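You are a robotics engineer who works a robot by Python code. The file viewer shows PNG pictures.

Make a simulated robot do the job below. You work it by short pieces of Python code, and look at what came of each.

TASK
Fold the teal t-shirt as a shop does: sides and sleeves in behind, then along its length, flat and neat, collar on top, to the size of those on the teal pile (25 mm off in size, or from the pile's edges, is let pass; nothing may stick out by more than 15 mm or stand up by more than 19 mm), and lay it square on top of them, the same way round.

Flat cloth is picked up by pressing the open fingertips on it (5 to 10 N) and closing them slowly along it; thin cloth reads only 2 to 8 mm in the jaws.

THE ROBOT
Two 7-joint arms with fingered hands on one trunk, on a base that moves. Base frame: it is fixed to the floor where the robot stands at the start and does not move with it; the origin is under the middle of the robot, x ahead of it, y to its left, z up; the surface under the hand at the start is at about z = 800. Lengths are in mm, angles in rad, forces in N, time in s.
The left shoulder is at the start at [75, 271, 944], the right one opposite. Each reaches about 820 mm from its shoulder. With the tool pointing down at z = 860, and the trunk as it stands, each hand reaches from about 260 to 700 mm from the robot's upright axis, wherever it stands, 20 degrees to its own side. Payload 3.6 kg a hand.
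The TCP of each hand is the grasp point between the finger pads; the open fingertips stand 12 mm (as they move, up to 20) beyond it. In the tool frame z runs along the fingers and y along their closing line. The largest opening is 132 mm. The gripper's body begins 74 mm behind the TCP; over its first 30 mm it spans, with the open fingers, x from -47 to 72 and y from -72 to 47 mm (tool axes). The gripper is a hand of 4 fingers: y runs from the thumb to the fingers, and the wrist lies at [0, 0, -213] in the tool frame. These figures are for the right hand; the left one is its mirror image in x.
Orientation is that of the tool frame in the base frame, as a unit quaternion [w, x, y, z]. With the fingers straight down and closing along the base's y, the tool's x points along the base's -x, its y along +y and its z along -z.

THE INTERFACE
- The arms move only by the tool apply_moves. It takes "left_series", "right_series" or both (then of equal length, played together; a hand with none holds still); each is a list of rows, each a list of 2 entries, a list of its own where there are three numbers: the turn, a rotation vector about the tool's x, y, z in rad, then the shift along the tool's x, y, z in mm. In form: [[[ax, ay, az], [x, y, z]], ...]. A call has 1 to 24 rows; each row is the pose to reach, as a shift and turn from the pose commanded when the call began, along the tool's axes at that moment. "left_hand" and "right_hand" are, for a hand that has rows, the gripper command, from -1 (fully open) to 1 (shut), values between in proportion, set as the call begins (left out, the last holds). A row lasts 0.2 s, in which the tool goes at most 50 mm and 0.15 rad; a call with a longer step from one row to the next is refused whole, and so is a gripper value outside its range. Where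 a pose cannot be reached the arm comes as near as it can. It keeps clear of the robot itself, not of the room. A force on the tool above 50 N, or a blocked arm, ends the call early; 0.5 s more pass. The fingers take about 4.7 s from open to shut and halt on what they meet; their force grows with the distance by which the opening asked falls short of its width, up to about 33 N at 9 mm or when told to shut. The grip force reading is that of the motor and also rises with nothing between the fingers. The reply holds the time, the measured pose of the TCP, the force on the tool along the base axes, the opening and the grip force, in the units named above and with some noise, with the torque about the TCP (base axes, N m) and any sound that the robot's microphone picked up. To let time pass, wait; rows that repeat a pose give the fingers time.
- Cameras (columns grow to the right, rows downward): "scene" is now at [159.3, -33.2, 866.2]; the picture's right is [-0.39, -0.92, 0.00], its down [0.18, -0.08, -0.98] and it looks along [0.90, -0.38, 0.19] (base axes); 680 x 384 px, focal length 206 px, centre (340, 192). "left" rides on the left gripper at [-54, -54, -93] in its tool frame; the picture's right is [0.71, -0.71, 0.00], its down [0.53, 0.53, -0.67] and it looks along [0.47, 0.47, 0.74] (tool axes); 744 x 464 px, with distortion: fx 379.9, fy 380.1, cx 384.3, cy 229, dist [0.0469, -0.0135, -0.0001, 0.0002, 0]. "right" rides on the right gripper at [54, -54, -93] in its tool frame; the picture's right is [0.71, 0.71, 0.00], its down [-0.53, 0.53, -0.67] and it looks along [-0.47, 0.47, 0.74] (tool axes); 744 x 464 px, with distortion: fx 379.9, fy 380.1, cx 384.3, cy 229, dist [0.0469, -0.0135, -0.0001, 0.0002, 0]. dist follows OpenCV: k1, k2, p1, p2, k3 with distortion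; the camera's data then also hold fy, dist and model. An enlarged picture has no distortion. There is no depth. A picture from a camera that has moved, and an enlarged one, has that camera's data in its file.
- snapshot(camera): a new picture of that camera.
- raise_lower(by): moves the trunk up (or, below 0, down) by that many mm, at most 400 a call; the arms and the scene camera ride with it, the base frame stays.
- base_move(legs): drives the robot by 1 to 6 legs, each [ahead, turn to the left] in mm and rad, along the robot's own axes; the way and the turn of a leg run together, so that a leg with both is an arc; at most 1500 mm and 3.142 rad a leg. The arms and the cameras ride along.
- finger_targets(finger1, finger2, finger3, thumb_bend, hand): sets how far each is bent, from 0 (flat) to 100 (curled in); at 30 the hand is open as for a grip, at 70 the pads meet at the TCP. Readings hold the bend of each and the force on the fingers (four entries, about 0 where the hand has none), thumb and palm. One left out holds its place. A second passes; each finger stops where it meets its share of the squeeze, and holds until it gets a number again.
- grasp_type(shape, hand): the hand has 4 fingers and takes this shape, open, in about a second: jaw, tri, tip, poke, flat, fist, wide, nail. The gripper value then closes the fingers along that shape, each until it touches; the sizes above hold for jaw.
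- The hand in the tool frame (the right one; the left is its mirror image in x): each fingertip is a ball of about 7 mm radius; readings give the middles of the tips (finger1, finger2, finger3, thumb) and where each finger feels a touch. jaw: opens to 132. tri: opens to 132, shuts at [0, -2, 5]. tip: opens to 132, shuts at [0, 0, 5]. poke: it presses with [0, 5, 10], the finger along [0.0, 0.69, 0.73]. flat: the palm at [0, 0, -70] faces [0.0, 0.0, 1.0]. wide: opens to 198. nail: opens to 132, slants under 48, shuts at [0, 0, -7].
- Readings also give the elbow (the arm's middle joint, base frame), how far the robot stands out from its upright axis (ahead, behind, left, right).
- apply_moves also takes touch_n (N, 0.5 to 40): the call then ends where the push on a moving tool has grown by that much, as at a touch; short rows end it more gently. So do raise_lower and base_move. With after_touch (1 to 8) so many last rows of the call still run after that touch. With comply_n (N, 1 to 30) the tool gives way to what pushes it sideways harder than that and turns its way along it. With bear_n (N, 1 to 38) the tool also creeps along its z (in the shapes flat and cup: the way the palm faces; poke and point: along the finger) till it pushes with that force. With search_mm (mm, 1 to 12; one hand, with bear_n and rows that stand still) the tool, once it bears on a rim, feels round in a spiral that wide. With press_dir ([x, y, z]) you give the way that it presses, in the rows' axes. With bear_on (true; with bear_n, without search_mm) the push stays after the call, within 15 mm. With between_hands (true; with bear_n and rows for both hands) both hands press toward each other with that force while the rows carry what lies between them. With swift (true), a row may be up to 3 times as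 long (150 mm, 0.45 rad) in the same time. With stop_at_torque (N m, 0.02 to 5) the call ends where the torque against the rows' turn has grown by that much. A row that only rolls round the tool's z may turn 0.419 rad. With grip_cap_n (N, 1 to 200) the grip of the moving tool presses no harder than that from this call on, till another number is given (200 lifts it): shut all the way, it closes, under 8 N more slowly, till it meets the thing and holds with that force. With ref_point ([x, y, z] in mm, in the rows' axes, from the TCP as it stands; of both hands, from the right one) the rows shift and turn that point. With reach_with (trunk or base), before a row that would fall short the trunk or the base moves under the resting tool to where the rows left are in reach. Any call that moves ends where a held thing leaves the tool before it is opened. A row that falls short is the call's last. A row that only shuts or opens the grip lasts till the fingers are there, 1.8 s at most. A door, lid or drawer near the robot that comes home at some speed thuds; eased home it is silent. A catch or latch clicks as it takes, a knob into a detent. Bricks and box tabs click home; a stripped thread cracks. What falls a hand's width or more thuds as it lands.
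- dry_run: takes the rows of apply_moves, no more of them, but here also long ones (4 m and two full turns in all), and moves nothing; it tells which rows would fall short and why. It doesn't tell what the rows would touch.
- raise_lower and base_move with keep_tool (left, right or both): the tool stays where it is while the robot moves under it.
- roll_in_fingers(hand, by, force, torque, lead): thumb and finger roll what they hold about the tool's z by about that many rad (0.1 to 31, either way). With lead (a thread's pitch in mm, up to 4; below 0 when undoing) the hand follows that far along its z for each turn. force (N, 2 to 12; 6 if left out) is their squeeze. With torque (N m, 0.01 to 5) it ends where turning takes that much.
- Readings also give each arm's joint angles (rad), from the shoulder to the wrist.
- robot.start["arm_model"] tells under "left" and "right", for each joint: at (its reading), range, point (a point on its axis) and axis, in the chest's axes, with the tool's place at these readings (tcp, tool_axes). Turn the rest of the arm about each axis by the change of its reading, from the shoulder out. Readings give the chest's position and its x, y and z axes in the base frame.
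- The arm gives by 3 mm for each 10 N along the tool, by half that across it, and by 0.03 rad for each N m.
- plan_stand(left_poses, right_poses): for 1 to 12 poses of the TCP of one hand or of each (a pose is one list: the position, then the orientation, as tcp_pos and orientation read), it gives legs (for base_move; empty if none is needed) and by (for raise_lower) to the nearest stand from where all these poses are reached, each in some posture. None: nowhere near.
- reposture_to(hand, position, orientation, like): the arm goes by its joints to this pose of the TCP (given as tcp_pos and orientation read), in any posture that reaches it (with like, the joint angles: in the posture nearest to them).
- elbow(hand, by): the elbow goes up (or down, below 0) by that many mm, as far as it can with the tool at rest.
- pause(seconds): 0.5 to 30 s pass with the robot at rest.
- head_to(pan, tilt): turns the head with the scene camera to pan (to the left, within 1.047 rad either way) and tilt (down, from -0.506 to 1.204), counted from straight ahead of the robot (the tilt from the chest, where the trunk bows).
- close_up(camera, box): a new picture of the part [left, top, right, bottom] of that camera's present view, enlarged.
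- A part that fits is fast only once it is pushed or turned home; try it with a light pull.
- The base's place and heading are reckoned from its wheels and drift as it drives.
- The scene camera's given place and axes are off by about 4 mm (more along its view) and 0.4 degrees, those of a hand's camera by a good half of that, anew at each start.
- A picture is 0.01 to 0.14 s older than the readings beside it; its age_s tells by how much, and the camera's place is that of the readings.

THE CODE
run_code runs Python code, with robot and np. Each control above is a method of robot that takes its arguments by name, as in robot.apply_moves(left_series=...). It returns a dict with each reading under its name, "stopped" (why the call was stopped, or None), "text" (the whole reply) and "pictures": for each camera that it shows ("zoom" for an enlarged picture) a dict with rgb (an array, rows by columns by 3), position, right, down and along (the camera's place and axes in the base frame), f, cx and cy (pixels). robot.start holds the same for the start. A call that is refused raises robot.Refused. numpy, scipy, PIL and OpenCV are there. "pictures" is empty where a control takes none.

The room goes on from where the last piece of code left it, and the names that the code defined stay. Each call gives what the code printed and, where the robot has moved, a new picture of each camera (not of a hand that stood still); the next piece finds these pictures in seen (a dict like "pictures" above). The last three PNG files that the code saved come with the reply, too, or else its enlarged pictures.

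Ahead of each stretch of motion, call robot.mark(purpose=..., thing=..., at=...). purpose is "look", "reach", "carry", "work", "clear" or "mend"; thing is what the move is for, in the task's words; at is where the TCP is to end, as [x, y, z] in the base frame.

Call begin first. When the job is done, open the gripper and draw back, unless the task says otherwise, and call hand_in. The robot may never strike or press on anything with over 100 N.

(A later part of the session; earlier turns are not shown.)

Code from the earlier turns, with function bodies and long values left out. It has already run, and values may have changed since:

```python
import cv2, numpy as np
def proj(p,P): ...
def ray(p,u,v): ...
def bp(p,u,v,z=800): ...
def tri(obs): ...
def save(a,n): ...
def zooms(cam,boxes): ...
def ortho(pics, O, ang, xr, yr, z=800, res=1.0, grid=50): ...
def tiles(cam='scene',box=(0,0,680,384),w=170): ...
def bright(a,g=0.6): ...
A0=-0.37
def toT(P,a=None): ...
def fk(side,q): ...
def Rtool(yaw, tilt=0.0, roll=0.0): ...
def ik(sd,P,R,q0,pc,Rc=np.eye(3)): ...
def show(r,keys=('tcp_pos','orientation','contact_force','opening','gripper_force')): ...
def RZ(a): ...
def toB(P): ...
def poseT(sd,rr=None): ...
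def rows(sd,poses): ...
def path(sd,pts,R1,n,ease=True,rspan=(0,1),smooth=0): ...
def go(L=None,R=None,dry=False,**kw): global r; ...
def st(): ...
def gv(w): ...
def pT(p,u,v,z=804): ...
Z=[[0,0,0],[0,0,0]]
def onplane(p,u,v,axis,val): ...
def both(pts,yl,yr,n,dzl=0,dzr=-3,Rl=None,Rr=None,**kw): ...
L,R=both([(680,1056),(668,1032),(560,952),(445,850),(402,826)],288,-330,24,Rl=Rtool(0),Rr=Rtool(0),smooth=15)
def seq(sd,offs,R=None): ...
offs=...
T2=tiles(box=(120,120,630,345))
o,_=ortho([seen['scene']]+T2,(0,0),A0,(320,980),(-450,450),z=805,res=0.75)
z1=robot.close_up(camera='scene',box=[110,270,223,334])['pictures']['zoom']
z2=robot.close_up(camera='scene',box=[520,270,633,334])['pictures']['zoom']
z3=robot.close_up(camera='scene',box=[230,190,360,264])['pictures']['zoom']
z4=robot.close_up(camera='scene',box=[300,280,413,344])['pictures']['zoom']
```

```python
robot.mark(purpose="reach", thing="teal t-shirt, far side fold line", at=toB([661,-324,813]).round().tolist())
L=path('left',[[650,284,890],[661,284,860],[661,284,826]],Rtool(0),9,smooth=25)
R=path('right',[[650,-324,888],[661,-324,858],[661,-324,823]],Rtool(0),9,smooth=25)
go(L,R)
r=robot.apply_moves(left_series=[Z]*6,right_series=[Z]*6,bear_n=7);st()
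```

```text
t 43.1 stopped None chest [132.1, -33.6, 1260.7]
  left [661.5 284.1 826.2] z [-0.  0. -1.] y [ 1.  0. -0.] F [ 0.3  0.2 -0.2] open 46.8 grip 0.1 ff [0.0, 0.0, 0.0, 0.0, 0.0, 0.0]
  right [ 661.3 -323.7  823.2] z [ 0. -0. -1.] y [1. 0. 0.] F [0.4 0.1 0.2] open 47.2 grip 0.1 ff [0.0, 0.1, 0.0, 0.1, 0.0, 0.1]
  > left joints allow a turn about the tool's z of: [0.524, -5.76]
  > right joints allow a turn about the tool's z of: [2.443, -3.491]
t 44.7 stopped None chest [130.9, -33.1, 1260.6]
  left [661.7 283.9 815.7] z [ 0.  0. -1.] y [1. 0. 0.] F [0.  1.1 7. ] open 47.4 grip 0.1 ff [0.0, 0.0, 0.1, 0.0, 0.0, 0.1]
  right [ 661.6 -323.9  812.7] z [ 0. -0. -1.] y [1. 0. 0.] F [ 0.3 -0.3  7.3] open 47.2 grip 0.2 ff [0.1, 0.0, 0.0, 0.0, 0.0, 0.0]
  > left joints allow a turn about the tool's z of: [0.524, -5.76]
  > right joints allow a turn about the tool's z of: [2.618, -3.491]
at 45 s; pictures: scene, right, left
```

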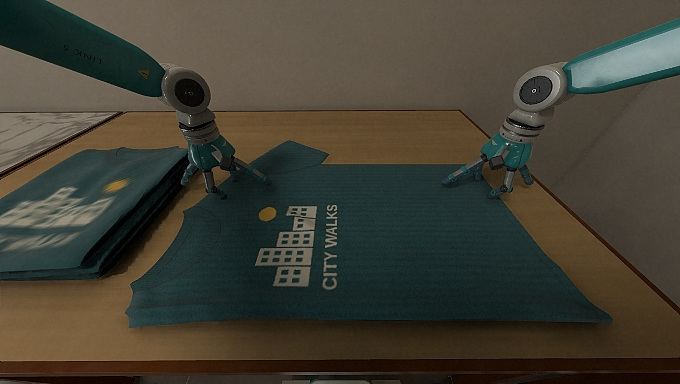

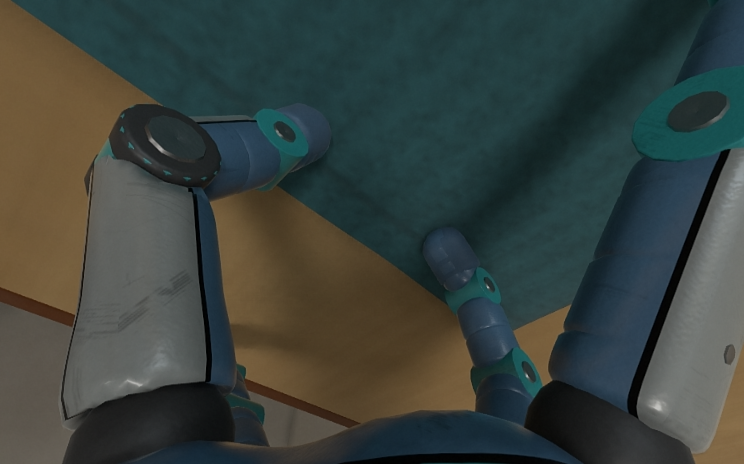

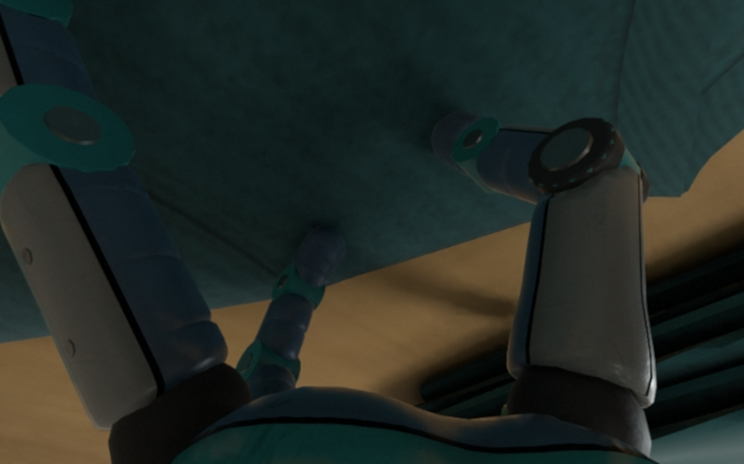

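```python
robot.mark(purpose="work", thing="teal t-shirt, fold far side and sleeve in behind", at=toB([632,-326,822]).round().tolist())
rw=[[[0,0,0],[0,-min(25,2.8*(i+1)),0]] for i in range(11)]
r=robot.apply_moves(left_series=rw,right_series=rw,bear_n=7,left_hand=1,right_hand=1);st()
print(r['left_fingertips'],r['right_fingertips'])
```

```text
t 47.4 stopped None chest [131.6, -33.3, 1260.7]
  left [637.6 283.4 815.8] z [ 0.01  0.   -1.  ] y [1.   0.   0.01] F [ 1.4 -0.8  5. ] open 2.5 grip 32.8 ff [0.1, 0.1, 0.0, 0.0, 0.0, 0.1]
  right [ 637.2 -323.3  813. ] z [ 0. -0. -1.] y [1. 0. 0.] F [-0.1  0.8  7.2] open 0.0 grip 33.1 ff [0.1, 0.1, 0.0, 0.0, 0.0, 0.0]
  > left joints allow a turn about the tool's z of: [0.524, -5.76]
  > right joints allow a turn about the tool's z of: [2.443, -3.491]
[[-91.7, 0.6, -5.9], [-0.2, 12.4, 5.1], [93.0, -0.1, -6.5], [-0.5, -2.4, 4.3]] [[93.6, 0.2, -8.6], [0.3, 10.1, 4.9], [-94.8, 0.4, -7.3], [-0.7, -2.4, 6.1]]
at 48 s; pictures: scene, right, left
```

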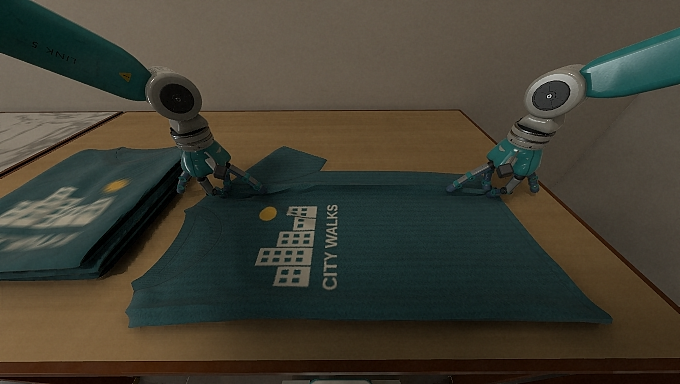

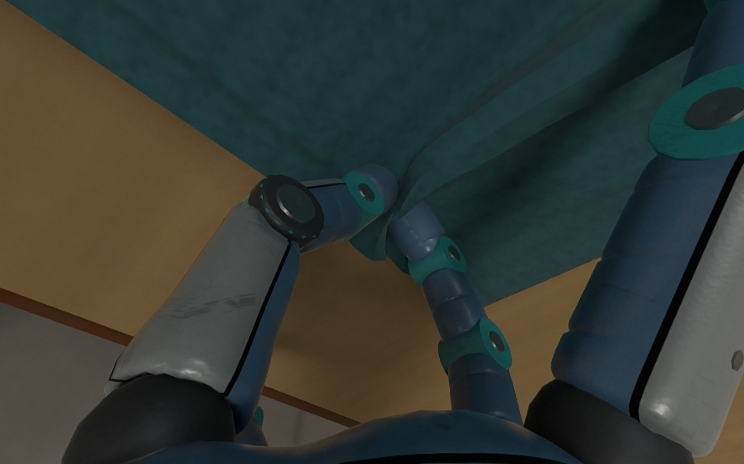

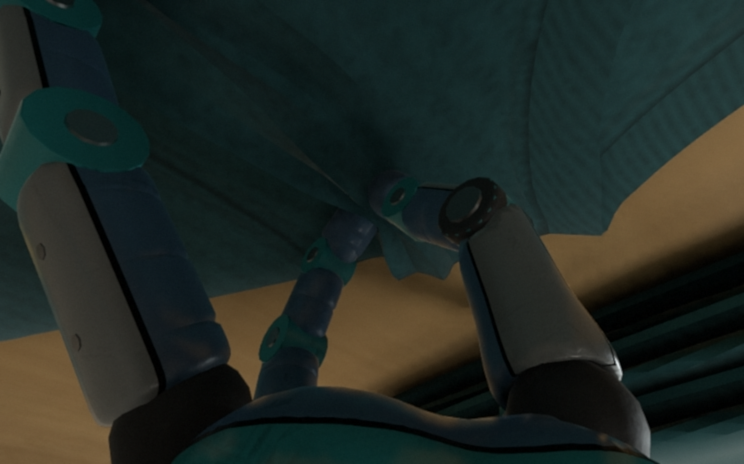

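```python
L=path('left',[[632,285,845],[606,286,900]],Rtool(0),7,smooth=15)
R=path('right',[[632,-325,842],[606,-327,897]],Rtool(0),7,smooth=15)
go(L,R)
z1=robot.close_up(camera='right',box=[270,110,510,310])['pictures']['zoom']
z2=robot.close_up(camera='left',box=[270,110,510,310])['pictures']['zoom']
save(np.hstack([bright(z2['rgb'],.5),bright(z1['rgb'],.5)]),'a.png')
```

```text
t 50.2 stopped None chest [132.1, -33.6, 1260.7]
  left [605.2 286.2 897.4] z [-0.01  0.   -1.  ] y [ 1.   -0.01 -0.01] F [ 0.2 -0.3 -0.6] open 2.5 grip 33.1 ff [0.1, 0.0, 0.1, 0.0, 0.0, 0.0]
  right [ 605.7 -327.4  893.7] z [-0.01 -0.   -1.  ] y [ 1.    0.   -0.01] F [ 0.5  0.9 -0.2] open 0.0 grip 32.8 ff [0.1, 0.0, 0.0, 0.1, 0.1, 0.0]
  > left joints allow a turn about the tool's z of: [0.698, -5.411]
  > right joints allow a turn about the tool's z of: [2.269, -3.665]
at 50 s; pictures: scene, right, left, a.png
```

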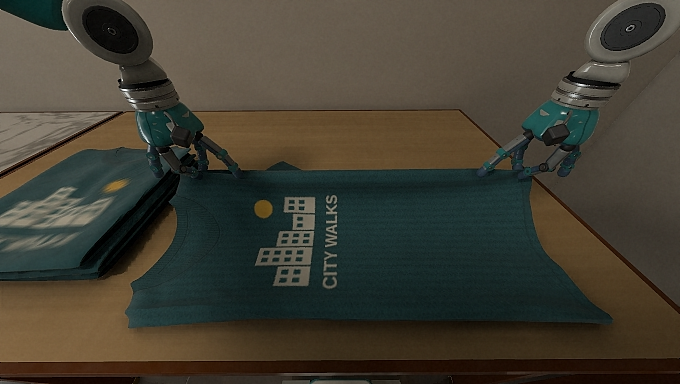

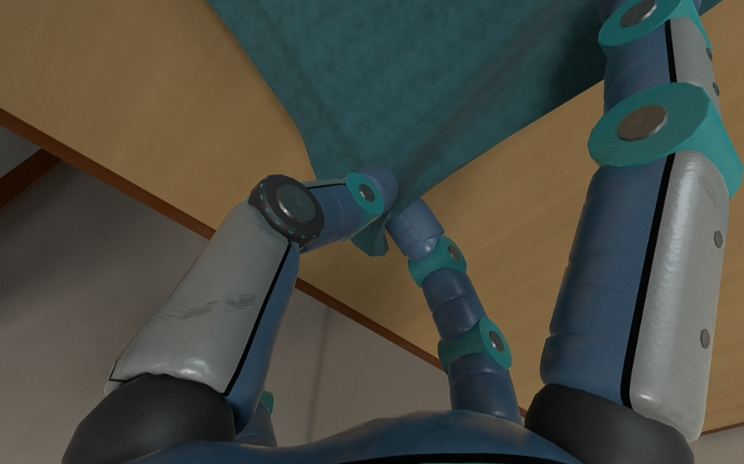

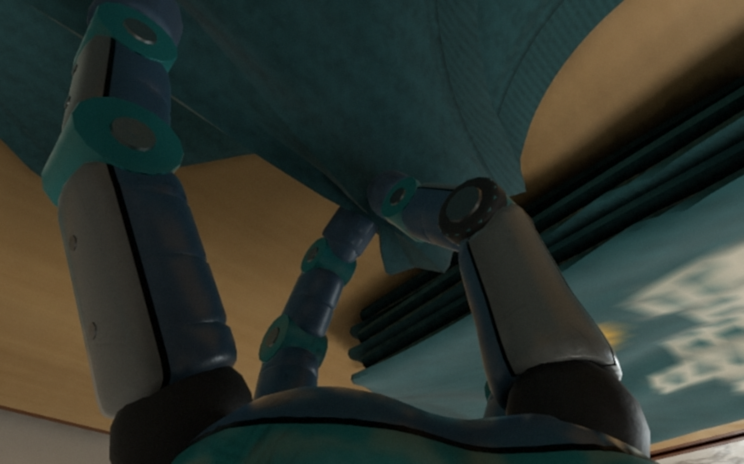

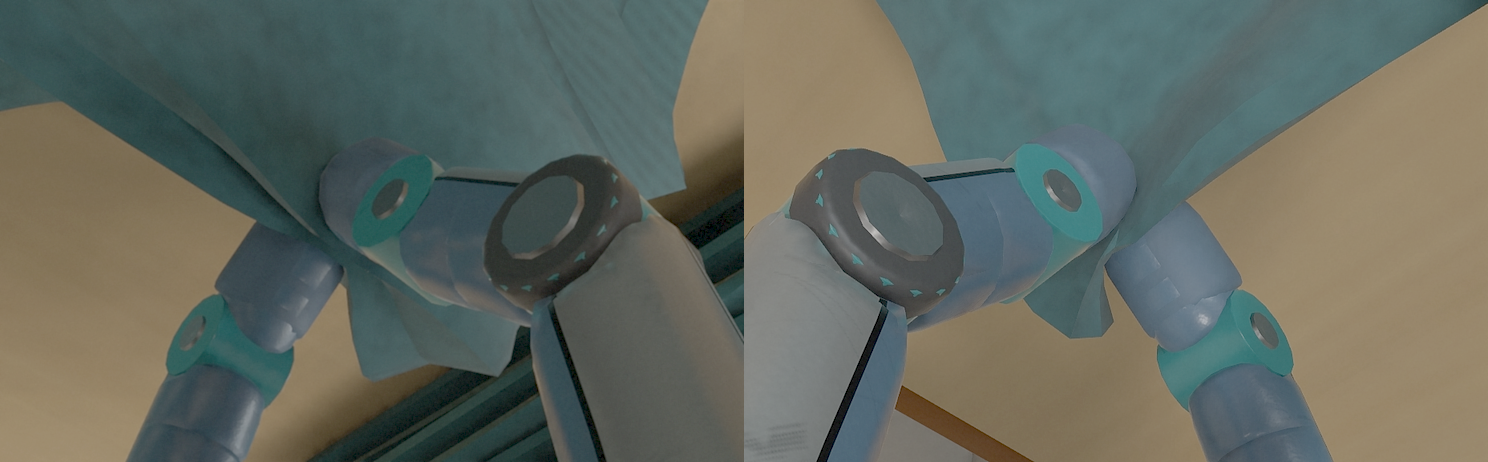

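```python
arc=[(380+236*np.cos(a),817+236*np.sin(a)) for a in np.radians([28,38,48,58,68,78])]
arc.append((395,1048))
L,R=both(arc,287,-329,16,Rl=Rtool(0),Rr=Rtool(0),smooth=10)
go(L,R)
```

```text
t 55.7 stopped None chest [131.5, -33.7, 1258.8]
  left [ 409.1  286.5 1046. ] z [-0.01 -0.01 -1.  ] y [ 1.    0.   -0.01] F [-0.3 -2.5 -0.8] open 2.5 grip 32.6 ff [0.0, 0.0, 0.1, 0.1, 0.1, 0.1]
  right [ 400.  -330.2 1043.8] z [ 0.  0. -1.] y [1. 0. 0.] F [ 0.3  1.7 -0.2] open 0.0 grip 33.0 ff [0.1, 0.0, 0.0, 0.0, 0.0, 0.0]
  > left hand out of reach, approached as far as the arm can: row 15 (row 15: joint 3, 4 at its end (1 is at the shoulder); short by 9.0 mm and 0.0 rad)
  > left joints allow a turn about the tool's z of: [1.222, -4.712]
  > right joints allow a turn about the tool's z of: [1.92, -4.014]
at 56 s; pictures: scene, right, left
```

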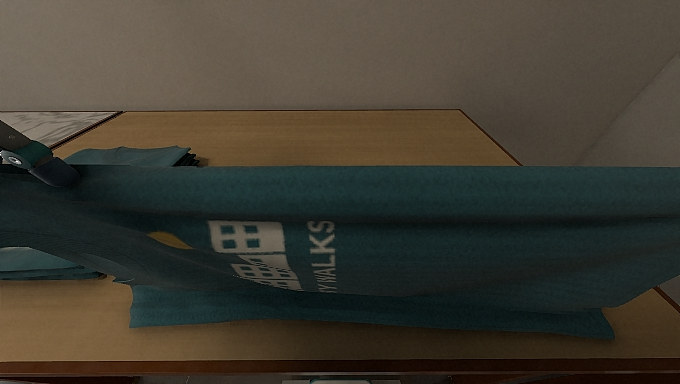

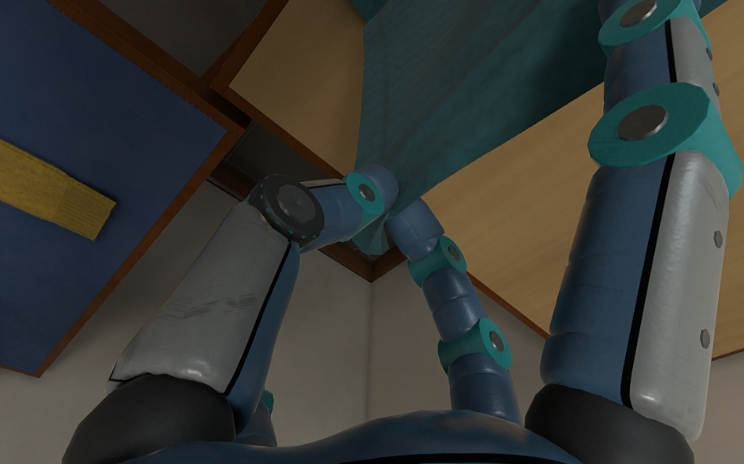

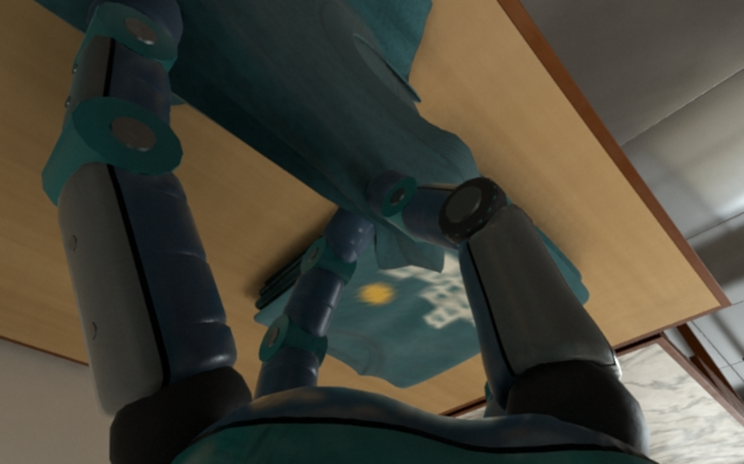

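```python
z2=robot.close_up(camera='left',box=[130,0,450,200])['pictures']['zoom']
z1=robot.close_up(camera='right',box=[300,0,620,200])['pictures']['zoom']
save(np.hstack([bright(z2['rgb'],.5),bright(z1['rgb'],.5)]),'a.png')
for z in(805,830,860): print(pT(seen['left'],187,102,z))
print(r['left_joint angles'],r['left_elbow'])
```

```text
[586.1 210.  805. ]
[569.2 211.7 830. ]
[548.9 213.7 860. ]
[2.323, 1.136, -2.555, 2.508, -1.491, 0.672, -1.766] [490.0, 303.9, 1484.0]
at 58 s; pictures: a.png
```

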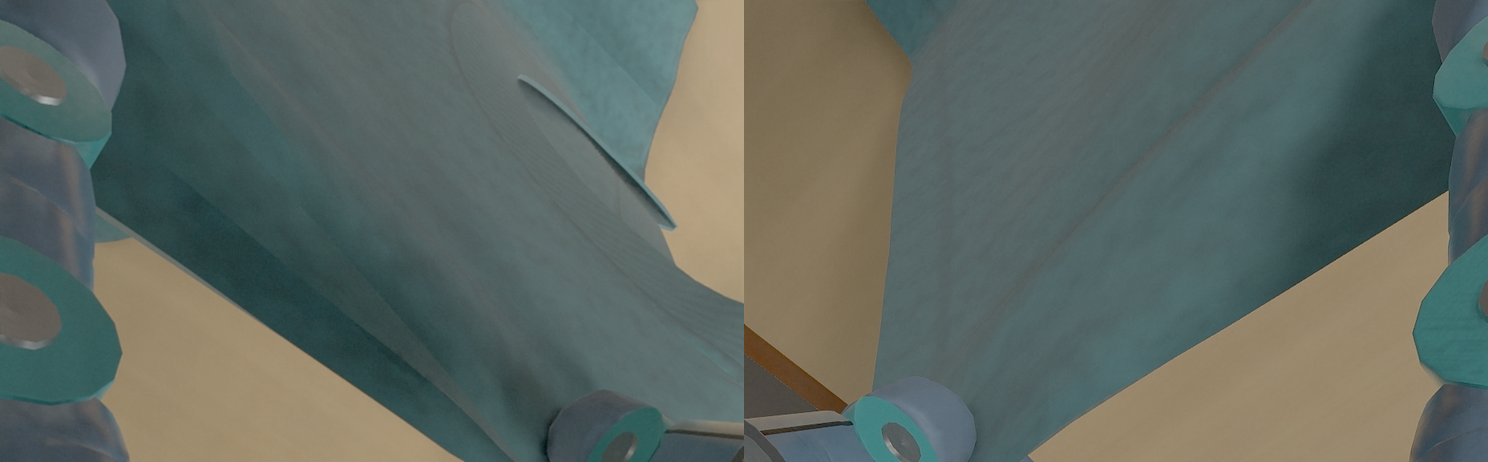

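```python
L=path('left',[[412,287,1031],[480,287,976],[600,286,862],[633,286,826]],Rtool(0),20,smooth=10)
R=path('right',[[408,-329,1028],[480,-329,973],[600,-329,859],[633,-329,822]],Rtool(0),20,smooth=10)
go(L,R,dry=True)
go(L,R)
```

```text
every row is in reach
left fingertips at the last pose, as now bent (base frame): [[668.0, -31.0, 823.0], [707.0, 34.0, 823.0], [723.0, 109.0, 824.0], [693.0, 39.0, 824.0]]
right fingertips at the last pose, as now bent (base frame): [[500.0, -464.0, 819.0], [482.0, -539.0, 818.0], [446.0, -605.0, 819.0], [470.0, -534.0, 818.0]]
t 62.0 stopped None chest [132.0, -33.5, 1260.6]
  left [634.1 286.8 827.6] z [-0.  0. -1.] y [ 1.  0. -0.] F [-0.2 -0.7  0. ] open 2.5 grip 32.9 ff [0.0, 0.1, 0.1, 0.0, 0.0, 0.0]
  right [ 634.4 -327.8  822.7] z [ 0.   -0.01 -1.  ] y [1. 0. 0.] F [0.1 1.2 0.3] open 0.0 grip 32.6 ff [0.0, 0.0, 0.0, 0.0, 0.0, 0.0]
  > left joints allow a turn about the tool's z of: [0.524, -5.585]
  > right joints allow a turn about the tool's z of: [3.491, -3.491]
at 62 s; pictures: scene, right, left
```

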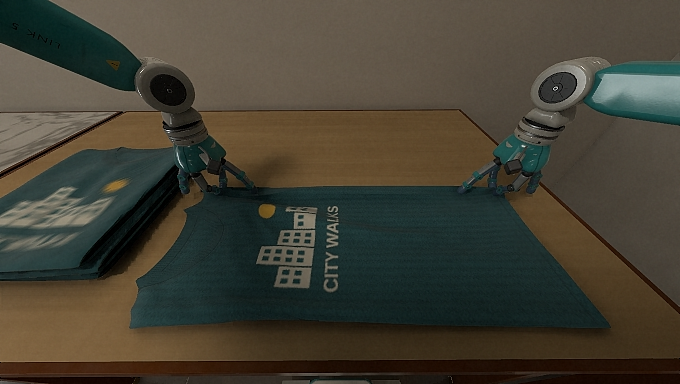

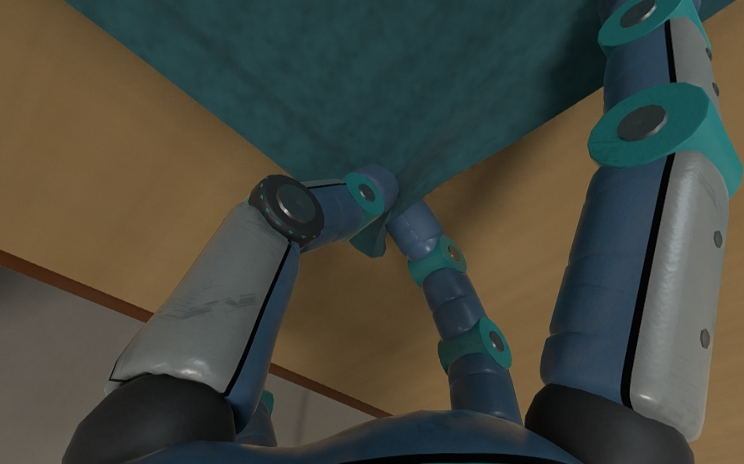

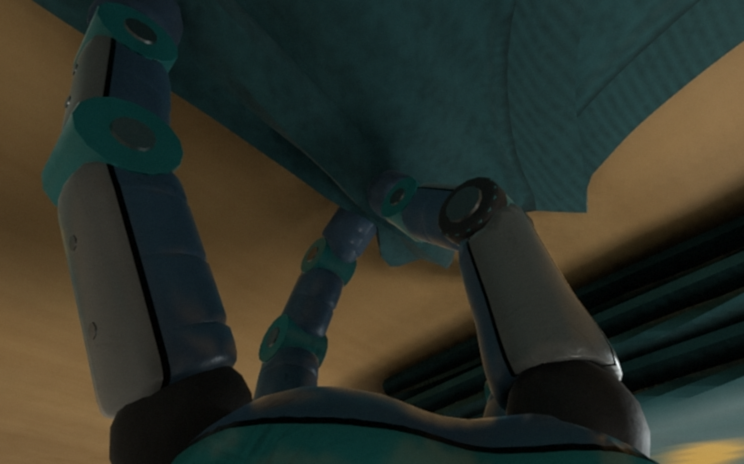

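```python
robot.mark(purpose="clear", thing="teal t-shirt", at=toB([660,-300,960]).round().tolist())
offs=[(2,0,0),(5,0,0),(9,0,0),(13,0,0),(17,0,0),(21,0,0),(25,0,1),(29,0,4),(32,0,14),(32,0,34),(28,0,62),(20,0,90),(10,0,112),(0,0,126),(-8,0,132)]
go(seq('left',offs,Rtool(0)),seq('right',offs,Rtool(0)),left_hand=gv(50),right_hand=gv(50))
T3=tiles(box=(120,150,630,345))
o,_=ortho([seen['scene']]+T3,(0,0),A0,(320,760),(-420,420),z=810,res=0.6)
save(o,'o1.png')
```

```text
t 65.5 stopped None chest [132.1, -33.5, 1260.6]
  left [625.6 287.4 959.8] z [ 0.01 -0.   -1.  ] y [ 1.   -0.01  0.01] F [0.1 0.3 0.3] open 51.4 grip 0.0 ff [0.0, 0.1, 0.0, 0.0, 0.0, 0.0]
  right [ 626.1 -329.8  955.1] z [ 0.  0. -1.] y [ 1.   -0.01  0.  ] F [0.3 0.2 0. ] open 51.1 grip 0.0 ff [0.0, 0.0, 0.0, 0.0, 0.1, 0.0]
  > left joints allow a turn about the tool's z of: [0.698, -5.585]
  > right joints allow a turn about the tool's z of: [2.618, -3.665]
at 66 s; pictures: scene, right, left, o1.png
```

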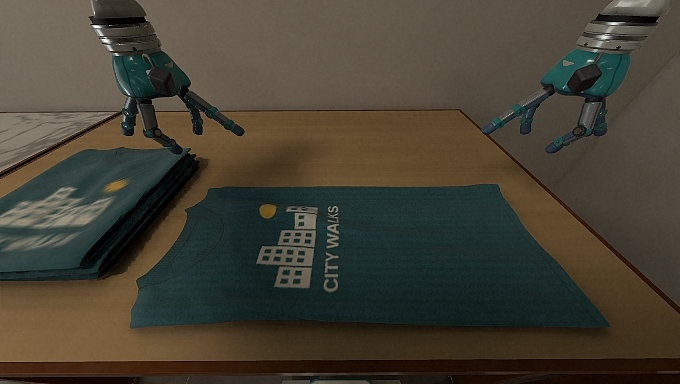

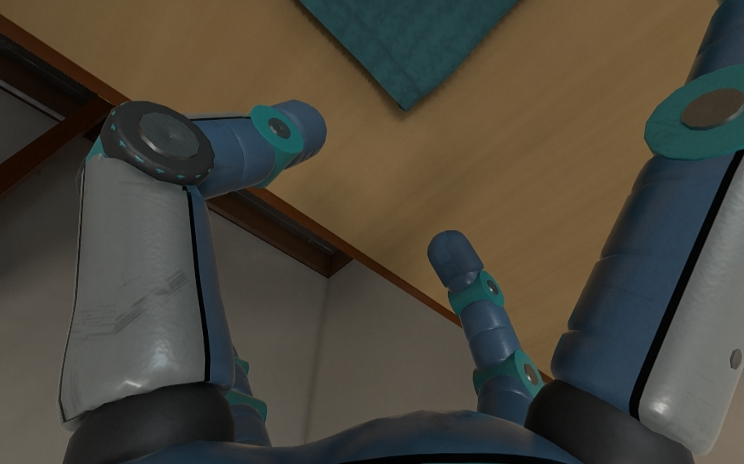

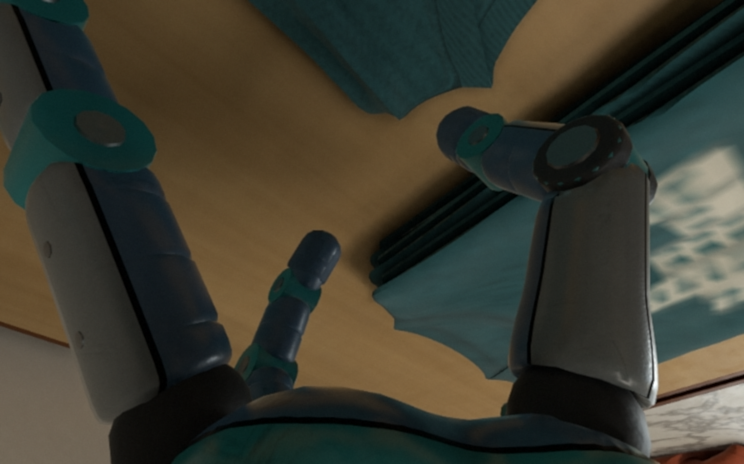

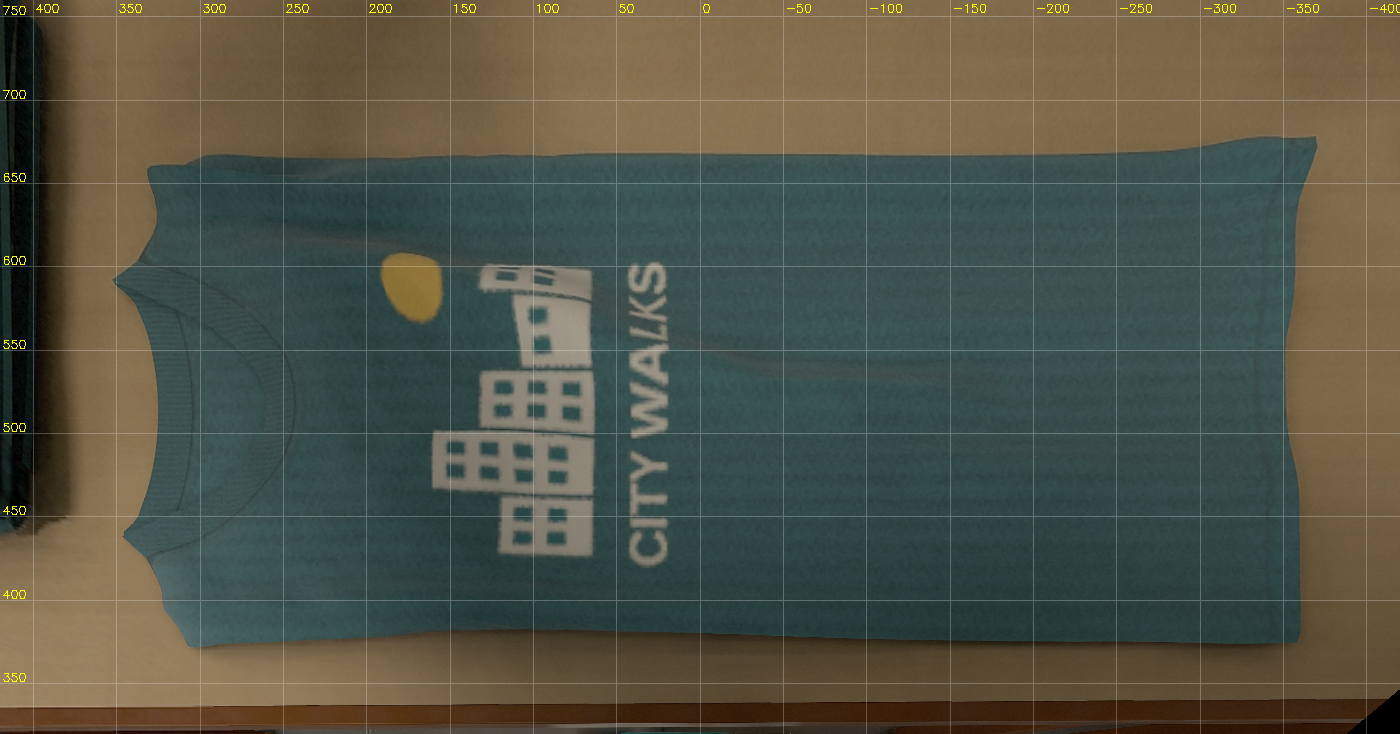

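```python
S3=dict(seen)
zl=robot.close_up(camera='left',box=[340,200,540,390])['pictures']['zoom']
zs=robot.close_up(camera='scene',box=[130,135,243,199])['pictures']['zoom']
save(bright(zl['rgb'],.5),'a.png');save(bright(zs['rgb'],.5),'b.png')
print('hem far corner',pT(seen['right'],405,108,812),pT(seen['right'],300,2,808),pT(seen['right'],518,2,812))
print('neck tip far',pT(seen['left'],492,87,810),'sh',pT(seen['left'],402,119,815),'edge',pT(seen['left'],250,2,812))
print(tri([(seen['left'],492,87),(seen['scene'],186.5,209)]))
```

```text
hem far corner [ 657.4 -342.5  812. ] [ 574.1 -342.9  808. ] [ 658.  -259.6  812. ]
neck tip far [595.3 350.4 810. ] sh [649.1 323.3 815. ] edge [662.2 215.8 812. ]
(array([682.29517916, 112.30745293, 807.97490038]), [np.float64(0.044600176908049224), np.float64(0.044600176908065864)])
at 66 s; pictures: a.png, b.png
```

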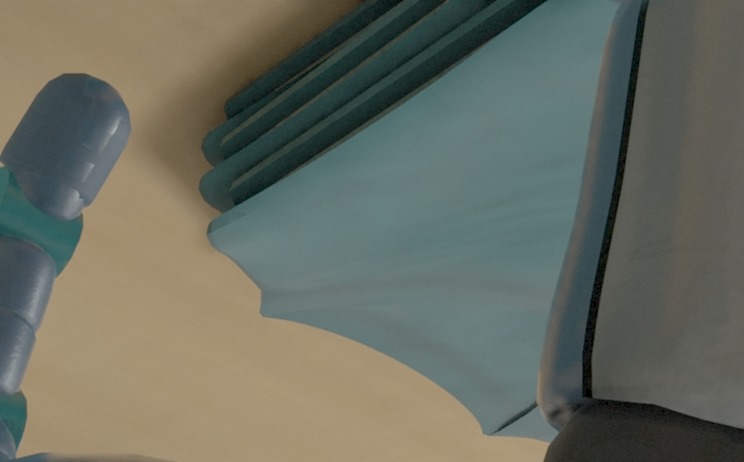

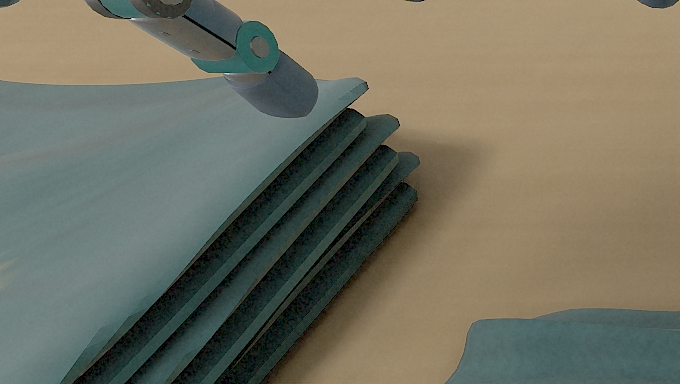

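```python
for n,a,b in (('top sh',(208,232),(367,85)),('top hem',(231,190),(358,113)),('2 sh',(200,185),(399,122)),('2 hem',(221,147),(392,148)),('3 sh',(202,145),(419,159)),('3 hem',(225,107),(413,188))):
    X,e=tri([(zl,*a),(zs,*b)]);print(n,toT(X).round(),np.round(e,1))
print('neckR',[pT(zl,261,316,z) for z in(845,850,855)]);print('neckL',[pT(zl,484,434,z) for z in(845,850,855)])
for yaw in(np.pi/2,-np.pi/2):
    L=path('left',[[420,100,930],[410,-14,826]],Rtool(yaw),16)
    R=path('right',[[640,-100,930],[628,-14,826]],Rtool(yaw),16)
    print(yaw);go(L,R,dry=True)
print(r['left_joint angles'],r['right_joint angles'])
```

```text
top sh [758. 402. 859.] [0.8 0.8]
top hem [737. 394. 858.] [1.8 1.8]
2 sh [760. 399. 839.] [0.6 0.6]
2 hem [741. 391. 838.] [1.3 1.3]
3 sh [760. 399. 819.] [0.7 0.7]
3 hem [742. 394. 816.] [1. 1.]
neckR [array([795.2, 464.4, 845. ]), array([789.9, 458.9, 850. ]), array([784.5, 453.4, 855. ])]
neckL [array([789.7, 607.2, 845. ]), array([784.5, 598.3, 850. ]), array([779.3, 589.3, 855. ])]
1.5707963267948966
every row is in reach
left fingertips at the last pose, as now bent (base frame): [[467.0, -196.0, 834.0], [389.0, -132.0, 820.0], [288.0, -127.0, 834.0], [366.0, -191.0, 819.0]]
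right fingertips at the last pose, as now bent (base frame): [[490.0, -204.0, 835.0], [591.0, -209.0, 821.0], [668.0, -272.0, 834.0], [568.0, -268.0, 821.0]]
-1.5707963267948966
every row is in reach
left fingertips at the last pose, as now bent (base frame): [[288.0, -127.0, 834.0], [366.0, -191.0, 819.0], [467.0, -196.0, 834.0], [389.0, -132.0, 820.0]]
right fingertips at the last pose, as now bent (base frame): [[669.0, -273.0, 835.0], [568.0, -268.0, 821.0], [491.0, -205.0, 834.0], [591.0, -209.0, 821.0]]
[1.63, 0.934, -1.976, 1.59, -1.325, 0.956, -2.304] [0.778, 0.904, -0.672, 1.545, 1.161, -1.684, 0.606]
at 66 s; pictures: scene
```

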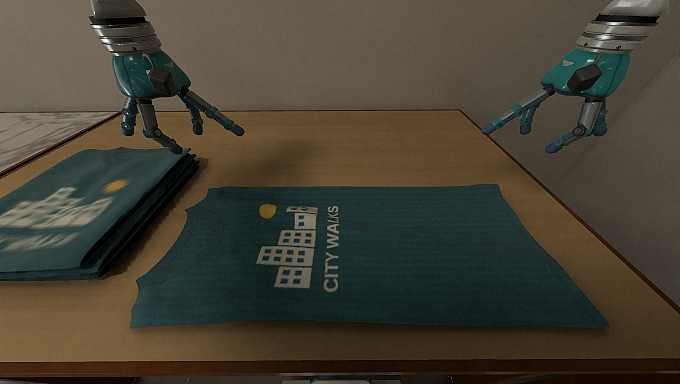

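```python
robot.mark(purpose="reach", thing="teal t-shirt, middle fold line", at=toB([634,-13,817]).round().tolist())
L=path('left',[[430,130,925],[405,-13,880],[405,-13,833]],Rtool(np.pi/2),18,rspan=(0,.8),smooth=40)
R=path('right',[[640,-130,925],[634,-13,877],[634,-13,830]],Rtool(np.pi/2),18,rspan=(0,.8),smooth=40)
go(L,R,dry=True)
go(L,R,left_hand=gv(60),right_hand=gv(60))
print(r['left_joint angles'],r['right_joint angles'])
```

```text
every row is in reach
left fingertips at the last pose, as now bent (base frame): [[463.0, -193.0, 841.0], [385.0, -129.0, 827.0], [284.0, -124.0, 840.0], [362.0, -189.0, 826.0]]
right fingertips at the last pose, as now bent (base frame): [[496.0, -205.0, 839.0], [597.0, -210.0, 825.0], [674.0, -274.0, 838.0], [574.0, -270.0, 825.0]]
t 69.6 stopped None chest [132.0, -33.7, 1259.8]
  left [405.2 -13.7 831.6] z [-0.  0. -1.] y [-0.  1.  0.] F [-0.3 -0.1  0.1] open 60.3 grip 0.1 ff [0.1, 0.0, 0.0, 0.1, 0.1, 0.1]
  right [632.3 -11.4 830.5] z [ 0.    0.01 -1.  ] y [-0.    1.    0.01] F [0.5 0.1 0.2] open 60.6 grip 0.1 ff [0.0, 0.1, 0.0, 0.0, 0.0, 0.0]
  > left joints allow a turn about the tool's z of: [2.967, -3.316]
  > right joints allow a turn about the tool's z of: [3.84, -2.269]
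[1.511, 0.063, -1.946, 1.653, -1.792, 0.941, 0.412] [1.079, 0.108, -1.147, 0.867, 1.049, -1.36, -0.651]
at 70 s; pictures: scene, right, left
```

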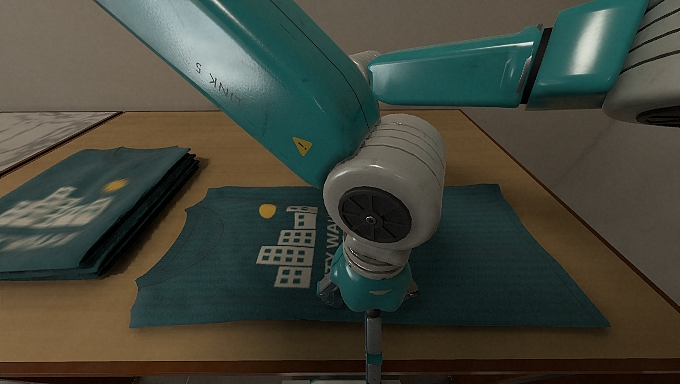

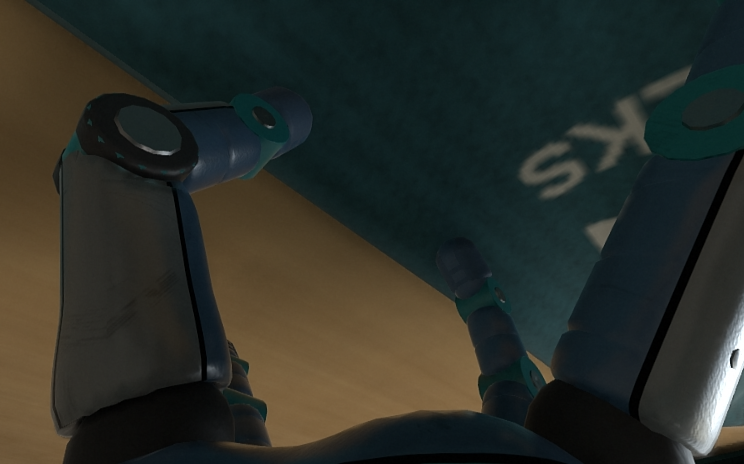

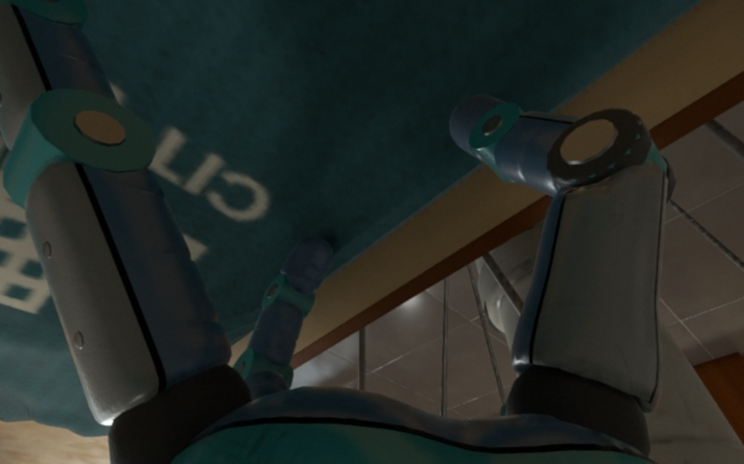

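```python
for z in(806,812):
    print('far',pT(seen['right'],30,2,z),pT(seen['right'],280,180,z),pT(seen['right'],445,293,z),'near',pT(seen['left'],700,3,z),pT(seen['left'],475,168,z),pT(seen['left'],330,275,z))
def pair(way,n,half,ease=True,smooth=0,dz=(0,0)):
    # way: list of (cx,cy,z,yaw,tilt); left hand lies toward -tool x... left = centre + half*(-sin yaw, cos yaw)
    W=np.array(way,float);D=np.diff(W,axis=0)
    d=np.r_[0,np.cumsum(np.sqrt((D[:,:3]**2).sum(1)+(250*D[:,3])**2+(250*D[:,4])**2)+1e-6)]
    v=np.minimum(1,np.minimum(np.arange(1,n+1),np.arange(n,0,-1))/3.) if ease else np.ones(n);t=np.cumsum(v)/v.sum()
    L=[];R=[]
    for u in t:
        w=min(smooth,u*d[-1],(1-u)*d[-1]);ss=u*d[-1]+np.linspace(-w,w,9)
        cx,cy,z,yaw,tilt=[np.interp(ss,d,W[:,i]).mean() for i in range(5)]
        e=np.array([-np.sin(yaw),np.cos(yaw),0]);c=np.array([cx,cy,z]);Rt=Rtool(yaw,tilt)
        L.append((c+half*e+[0,0,dz[0]],Rt));R.append((c-half*e+[0,0,dz[1]],Rt))
    return L,R
h=np.pi/2
L,R=pair([(519,-13,831,h,0),(525,-13,900,h,0),(570,-13,1050,h-.1,0),(575,-13,1180,h-.3,0)],20,114.5,smooth=30)
go(L,R,dry=True)
```

```text
far [ 663.2 -114.3  806. ] [664.1 -35.3 806. ] [662.7  61.1 806. ] near [ 383.5 -109.4  806. ] [383.2 -36.4 806. ] [382.6  47.3 806. ]
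far [ 658.9 -111.8  812. ] [659.7 -36.9 812. ] [658.4  54.6 812. ] near [ 387.4 -107.3  812. ] [387.1 -38.  812. ] [386.5  41.5 812. ]
every row is in reach
left fingertips at the last pose, as now bent (base frame): [[517.0, -209.0, 1189.0], [464.0, -121.0, 1175.0], [366.0, -89.0, 1189.0], [418.0, -178.0, 1175.0]]
right fingertips at the last pose, as now bent (base frame): [[546.0, -230.0, 1189.0], [645.0, -261.0, 1175.0], [696.0, -349.0, 1188.0], [599.0, -319.0, 1175.0]]
at 70 s; pictures: scene
```

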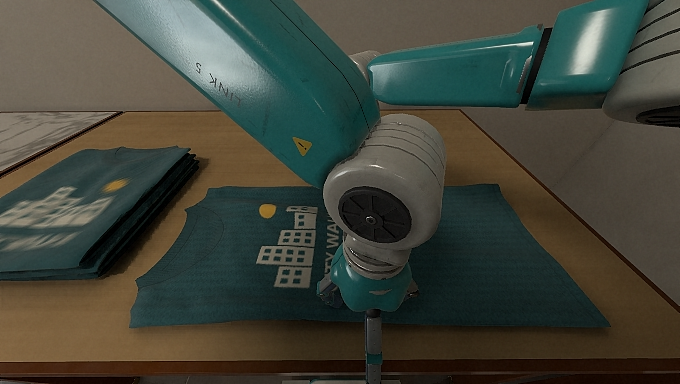

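```python
rl=[[[0,0,0],[-3,0.7,4]]]+[[[0,0,0],[-3,0.7,7]]]*6
rr=[[[0,0,0],[-3.7,-1.6,4]]]+[[[0,0,0],[-3.7,-1.6,8]]]*6
r=robot.apply_moves(left_series=rl,right_series=rr,bear_n=8);st()
robot.mark(purpose="work", thing="teal t-shirt, fold along its length", at=toB([684,-47,1180]).round().tolist())
r=robot.apply_moves(left_series=[Z]*11,right_series=[Z]*11,bear_n=8,left_hand=1,right_hand=1);st()
print(r['left_fingertips'],r['right_fingertips'])
z1=robot.close_up(camera='right',box=[230,60,570,330])['pictures']['zoom']
z2=robot.close_up(camera='left',box=[210,60,550,330])['pictures']['zoom']
save(np.hstack([bright(z2['rgb'],.5),bright(z1['rgb'],.5)]),'a.png')
```

```text
t 71.5 stopped None chest [131.0, -33.2, 1259.9]
  left [408.2 -12.7 816.4] z [ 0.  0. -1.] y [-0.01  1.    0.  ] F [-0.8  1.  10.7] open 59.3 grip 0.1 ff [0.0, 0.0, 0.0, 0.0, 0.0, 0.0]
  right [636.9 -12.5 815. ] z [ 0.01  0.   -1.  ] y [-0.01  1.    0.  ] F [ 0.3 -0.3  7.6] open 60.1 grip 0.1 ff [0.0, 0.1, 0.0, 0.1, 0.0, 0.0]
  > left joints allow a turn about the tool's z of: [2.618, -3.316]
  > right joints allow a turn about the tool's z of: [3.84, -2.269]
t 77.1 stopped None chest [131.0, -33.3, 1259.8]
  left [408.2 -13.  816.4] z [ 0.  0. -1.] y [-0.01  1.    0.  ] F [0.8 0.7 8.2] open 4.6 grip 33.4 ff [0.1, 0.0, 0.0, 0.1, 0.1, 0.1]
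  right [636.8 -13.1 814.1] z [ 0.    0.01 -1.  ] y [-0.01  1.    0.01] F [-0.1 -0.8  7.9] open 5.8 grip 32.5 ff [0.1, 0.0, 0.1, 0.0, 0.0, 0.0]
  > left joints allow a turn about the tool's z of: [2.618, -3.316]
  > right joints allow a turn about the tool's z of: [3.84, -2.269]
[[-76.9, -0.4, 2.6], [-0.5, 16.9, 4.7], [75.2, 0.2, 4.4], [0.3, -0.4, 5.1]] [[81.2, -0.4, 1.5], [0.2, 15.6, 4.6], [-80.7, -0.6, 2.7], [0.6, -1.2, 3.9]]
at 77 s; pictures: scene, right, left, a.png
```

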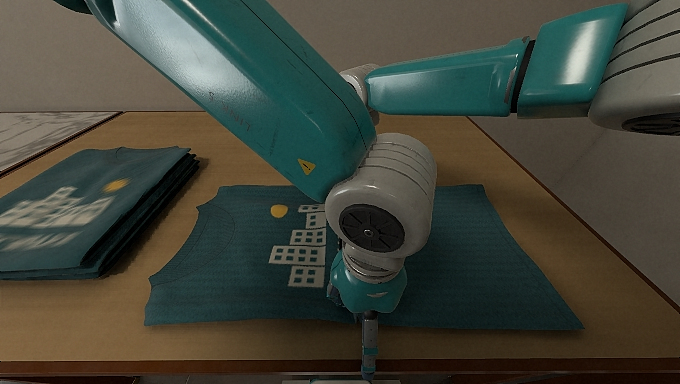

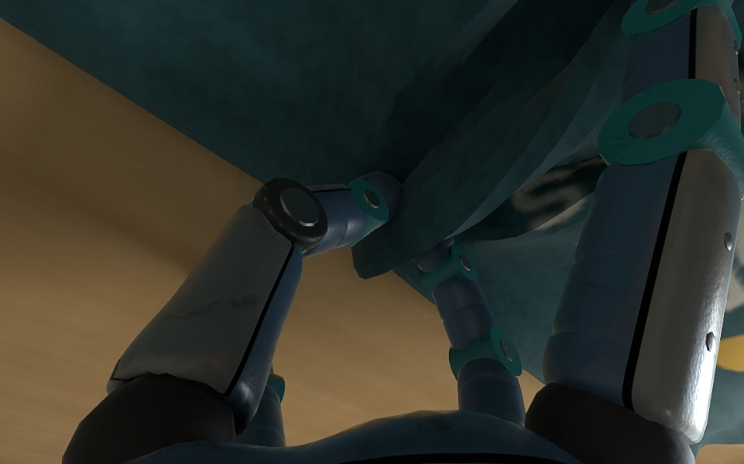

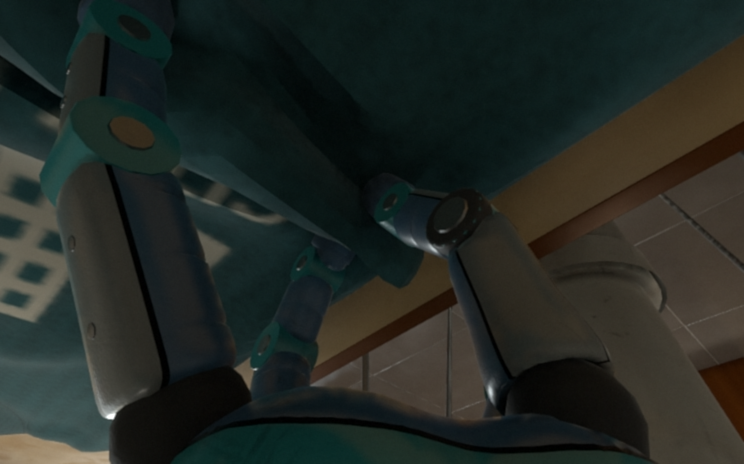

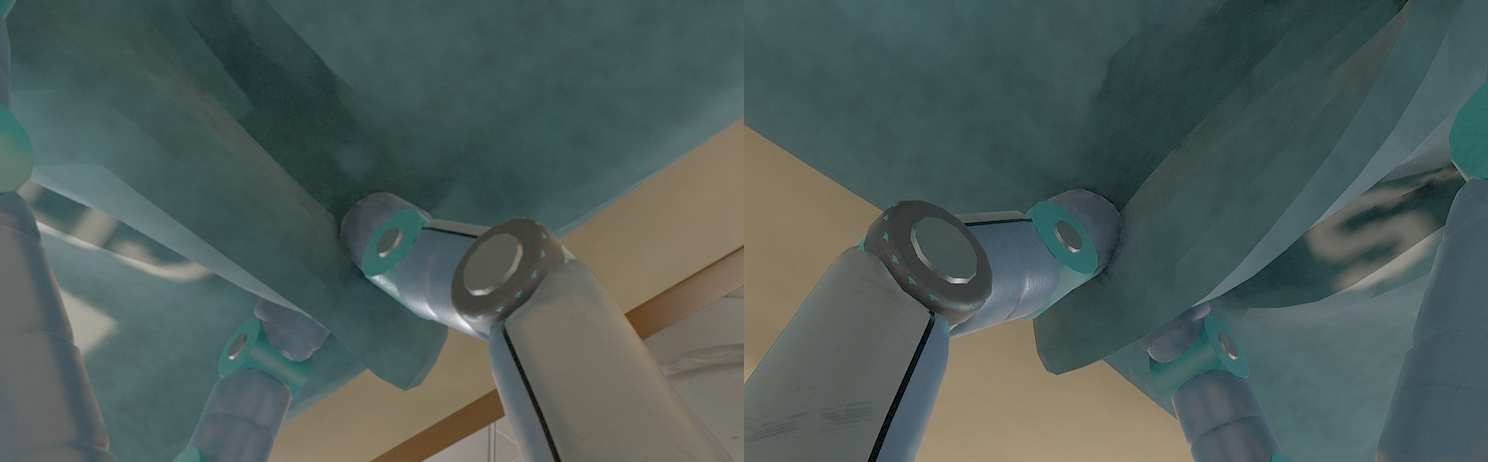

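```python
L,R=pair([(522.5,-13,817,h,0),(526,-13,900,h,0),(560,-13,1030,h,0)],14,115,smooth=30,dz=(1,-1))
go(L,R)
```

```text
t 81.3 stopped None chest [132.1, -33.7, 1261.1]
  left [ 445.6  -12.5 1027.4] z [-0.01  0.   -1.  ] y [0. 1. 0.] F [ 0.5  0.2 -0.5] open 4.6 grip 33.0 ff [0.0, 0.1, 0.0, 0.0, 0.0, 0.0]
  right [ 674.6  -12.6 1025.1] z [ 0. -0. -1.] y [-0.  1. -0.] F [ 0.2  0.2 -0.4] open 5.8 grip 32.7 ff [0.0, 0.0, 0.0, 0.0, 0.0, 0.0]
  > left joints allow a turn about the tool's z of: [3.142, -2.967]
  > right joints allow a turn about the tool's z of: [3.84, -2.269]
at 81 s; pictures: scene, right, left
```

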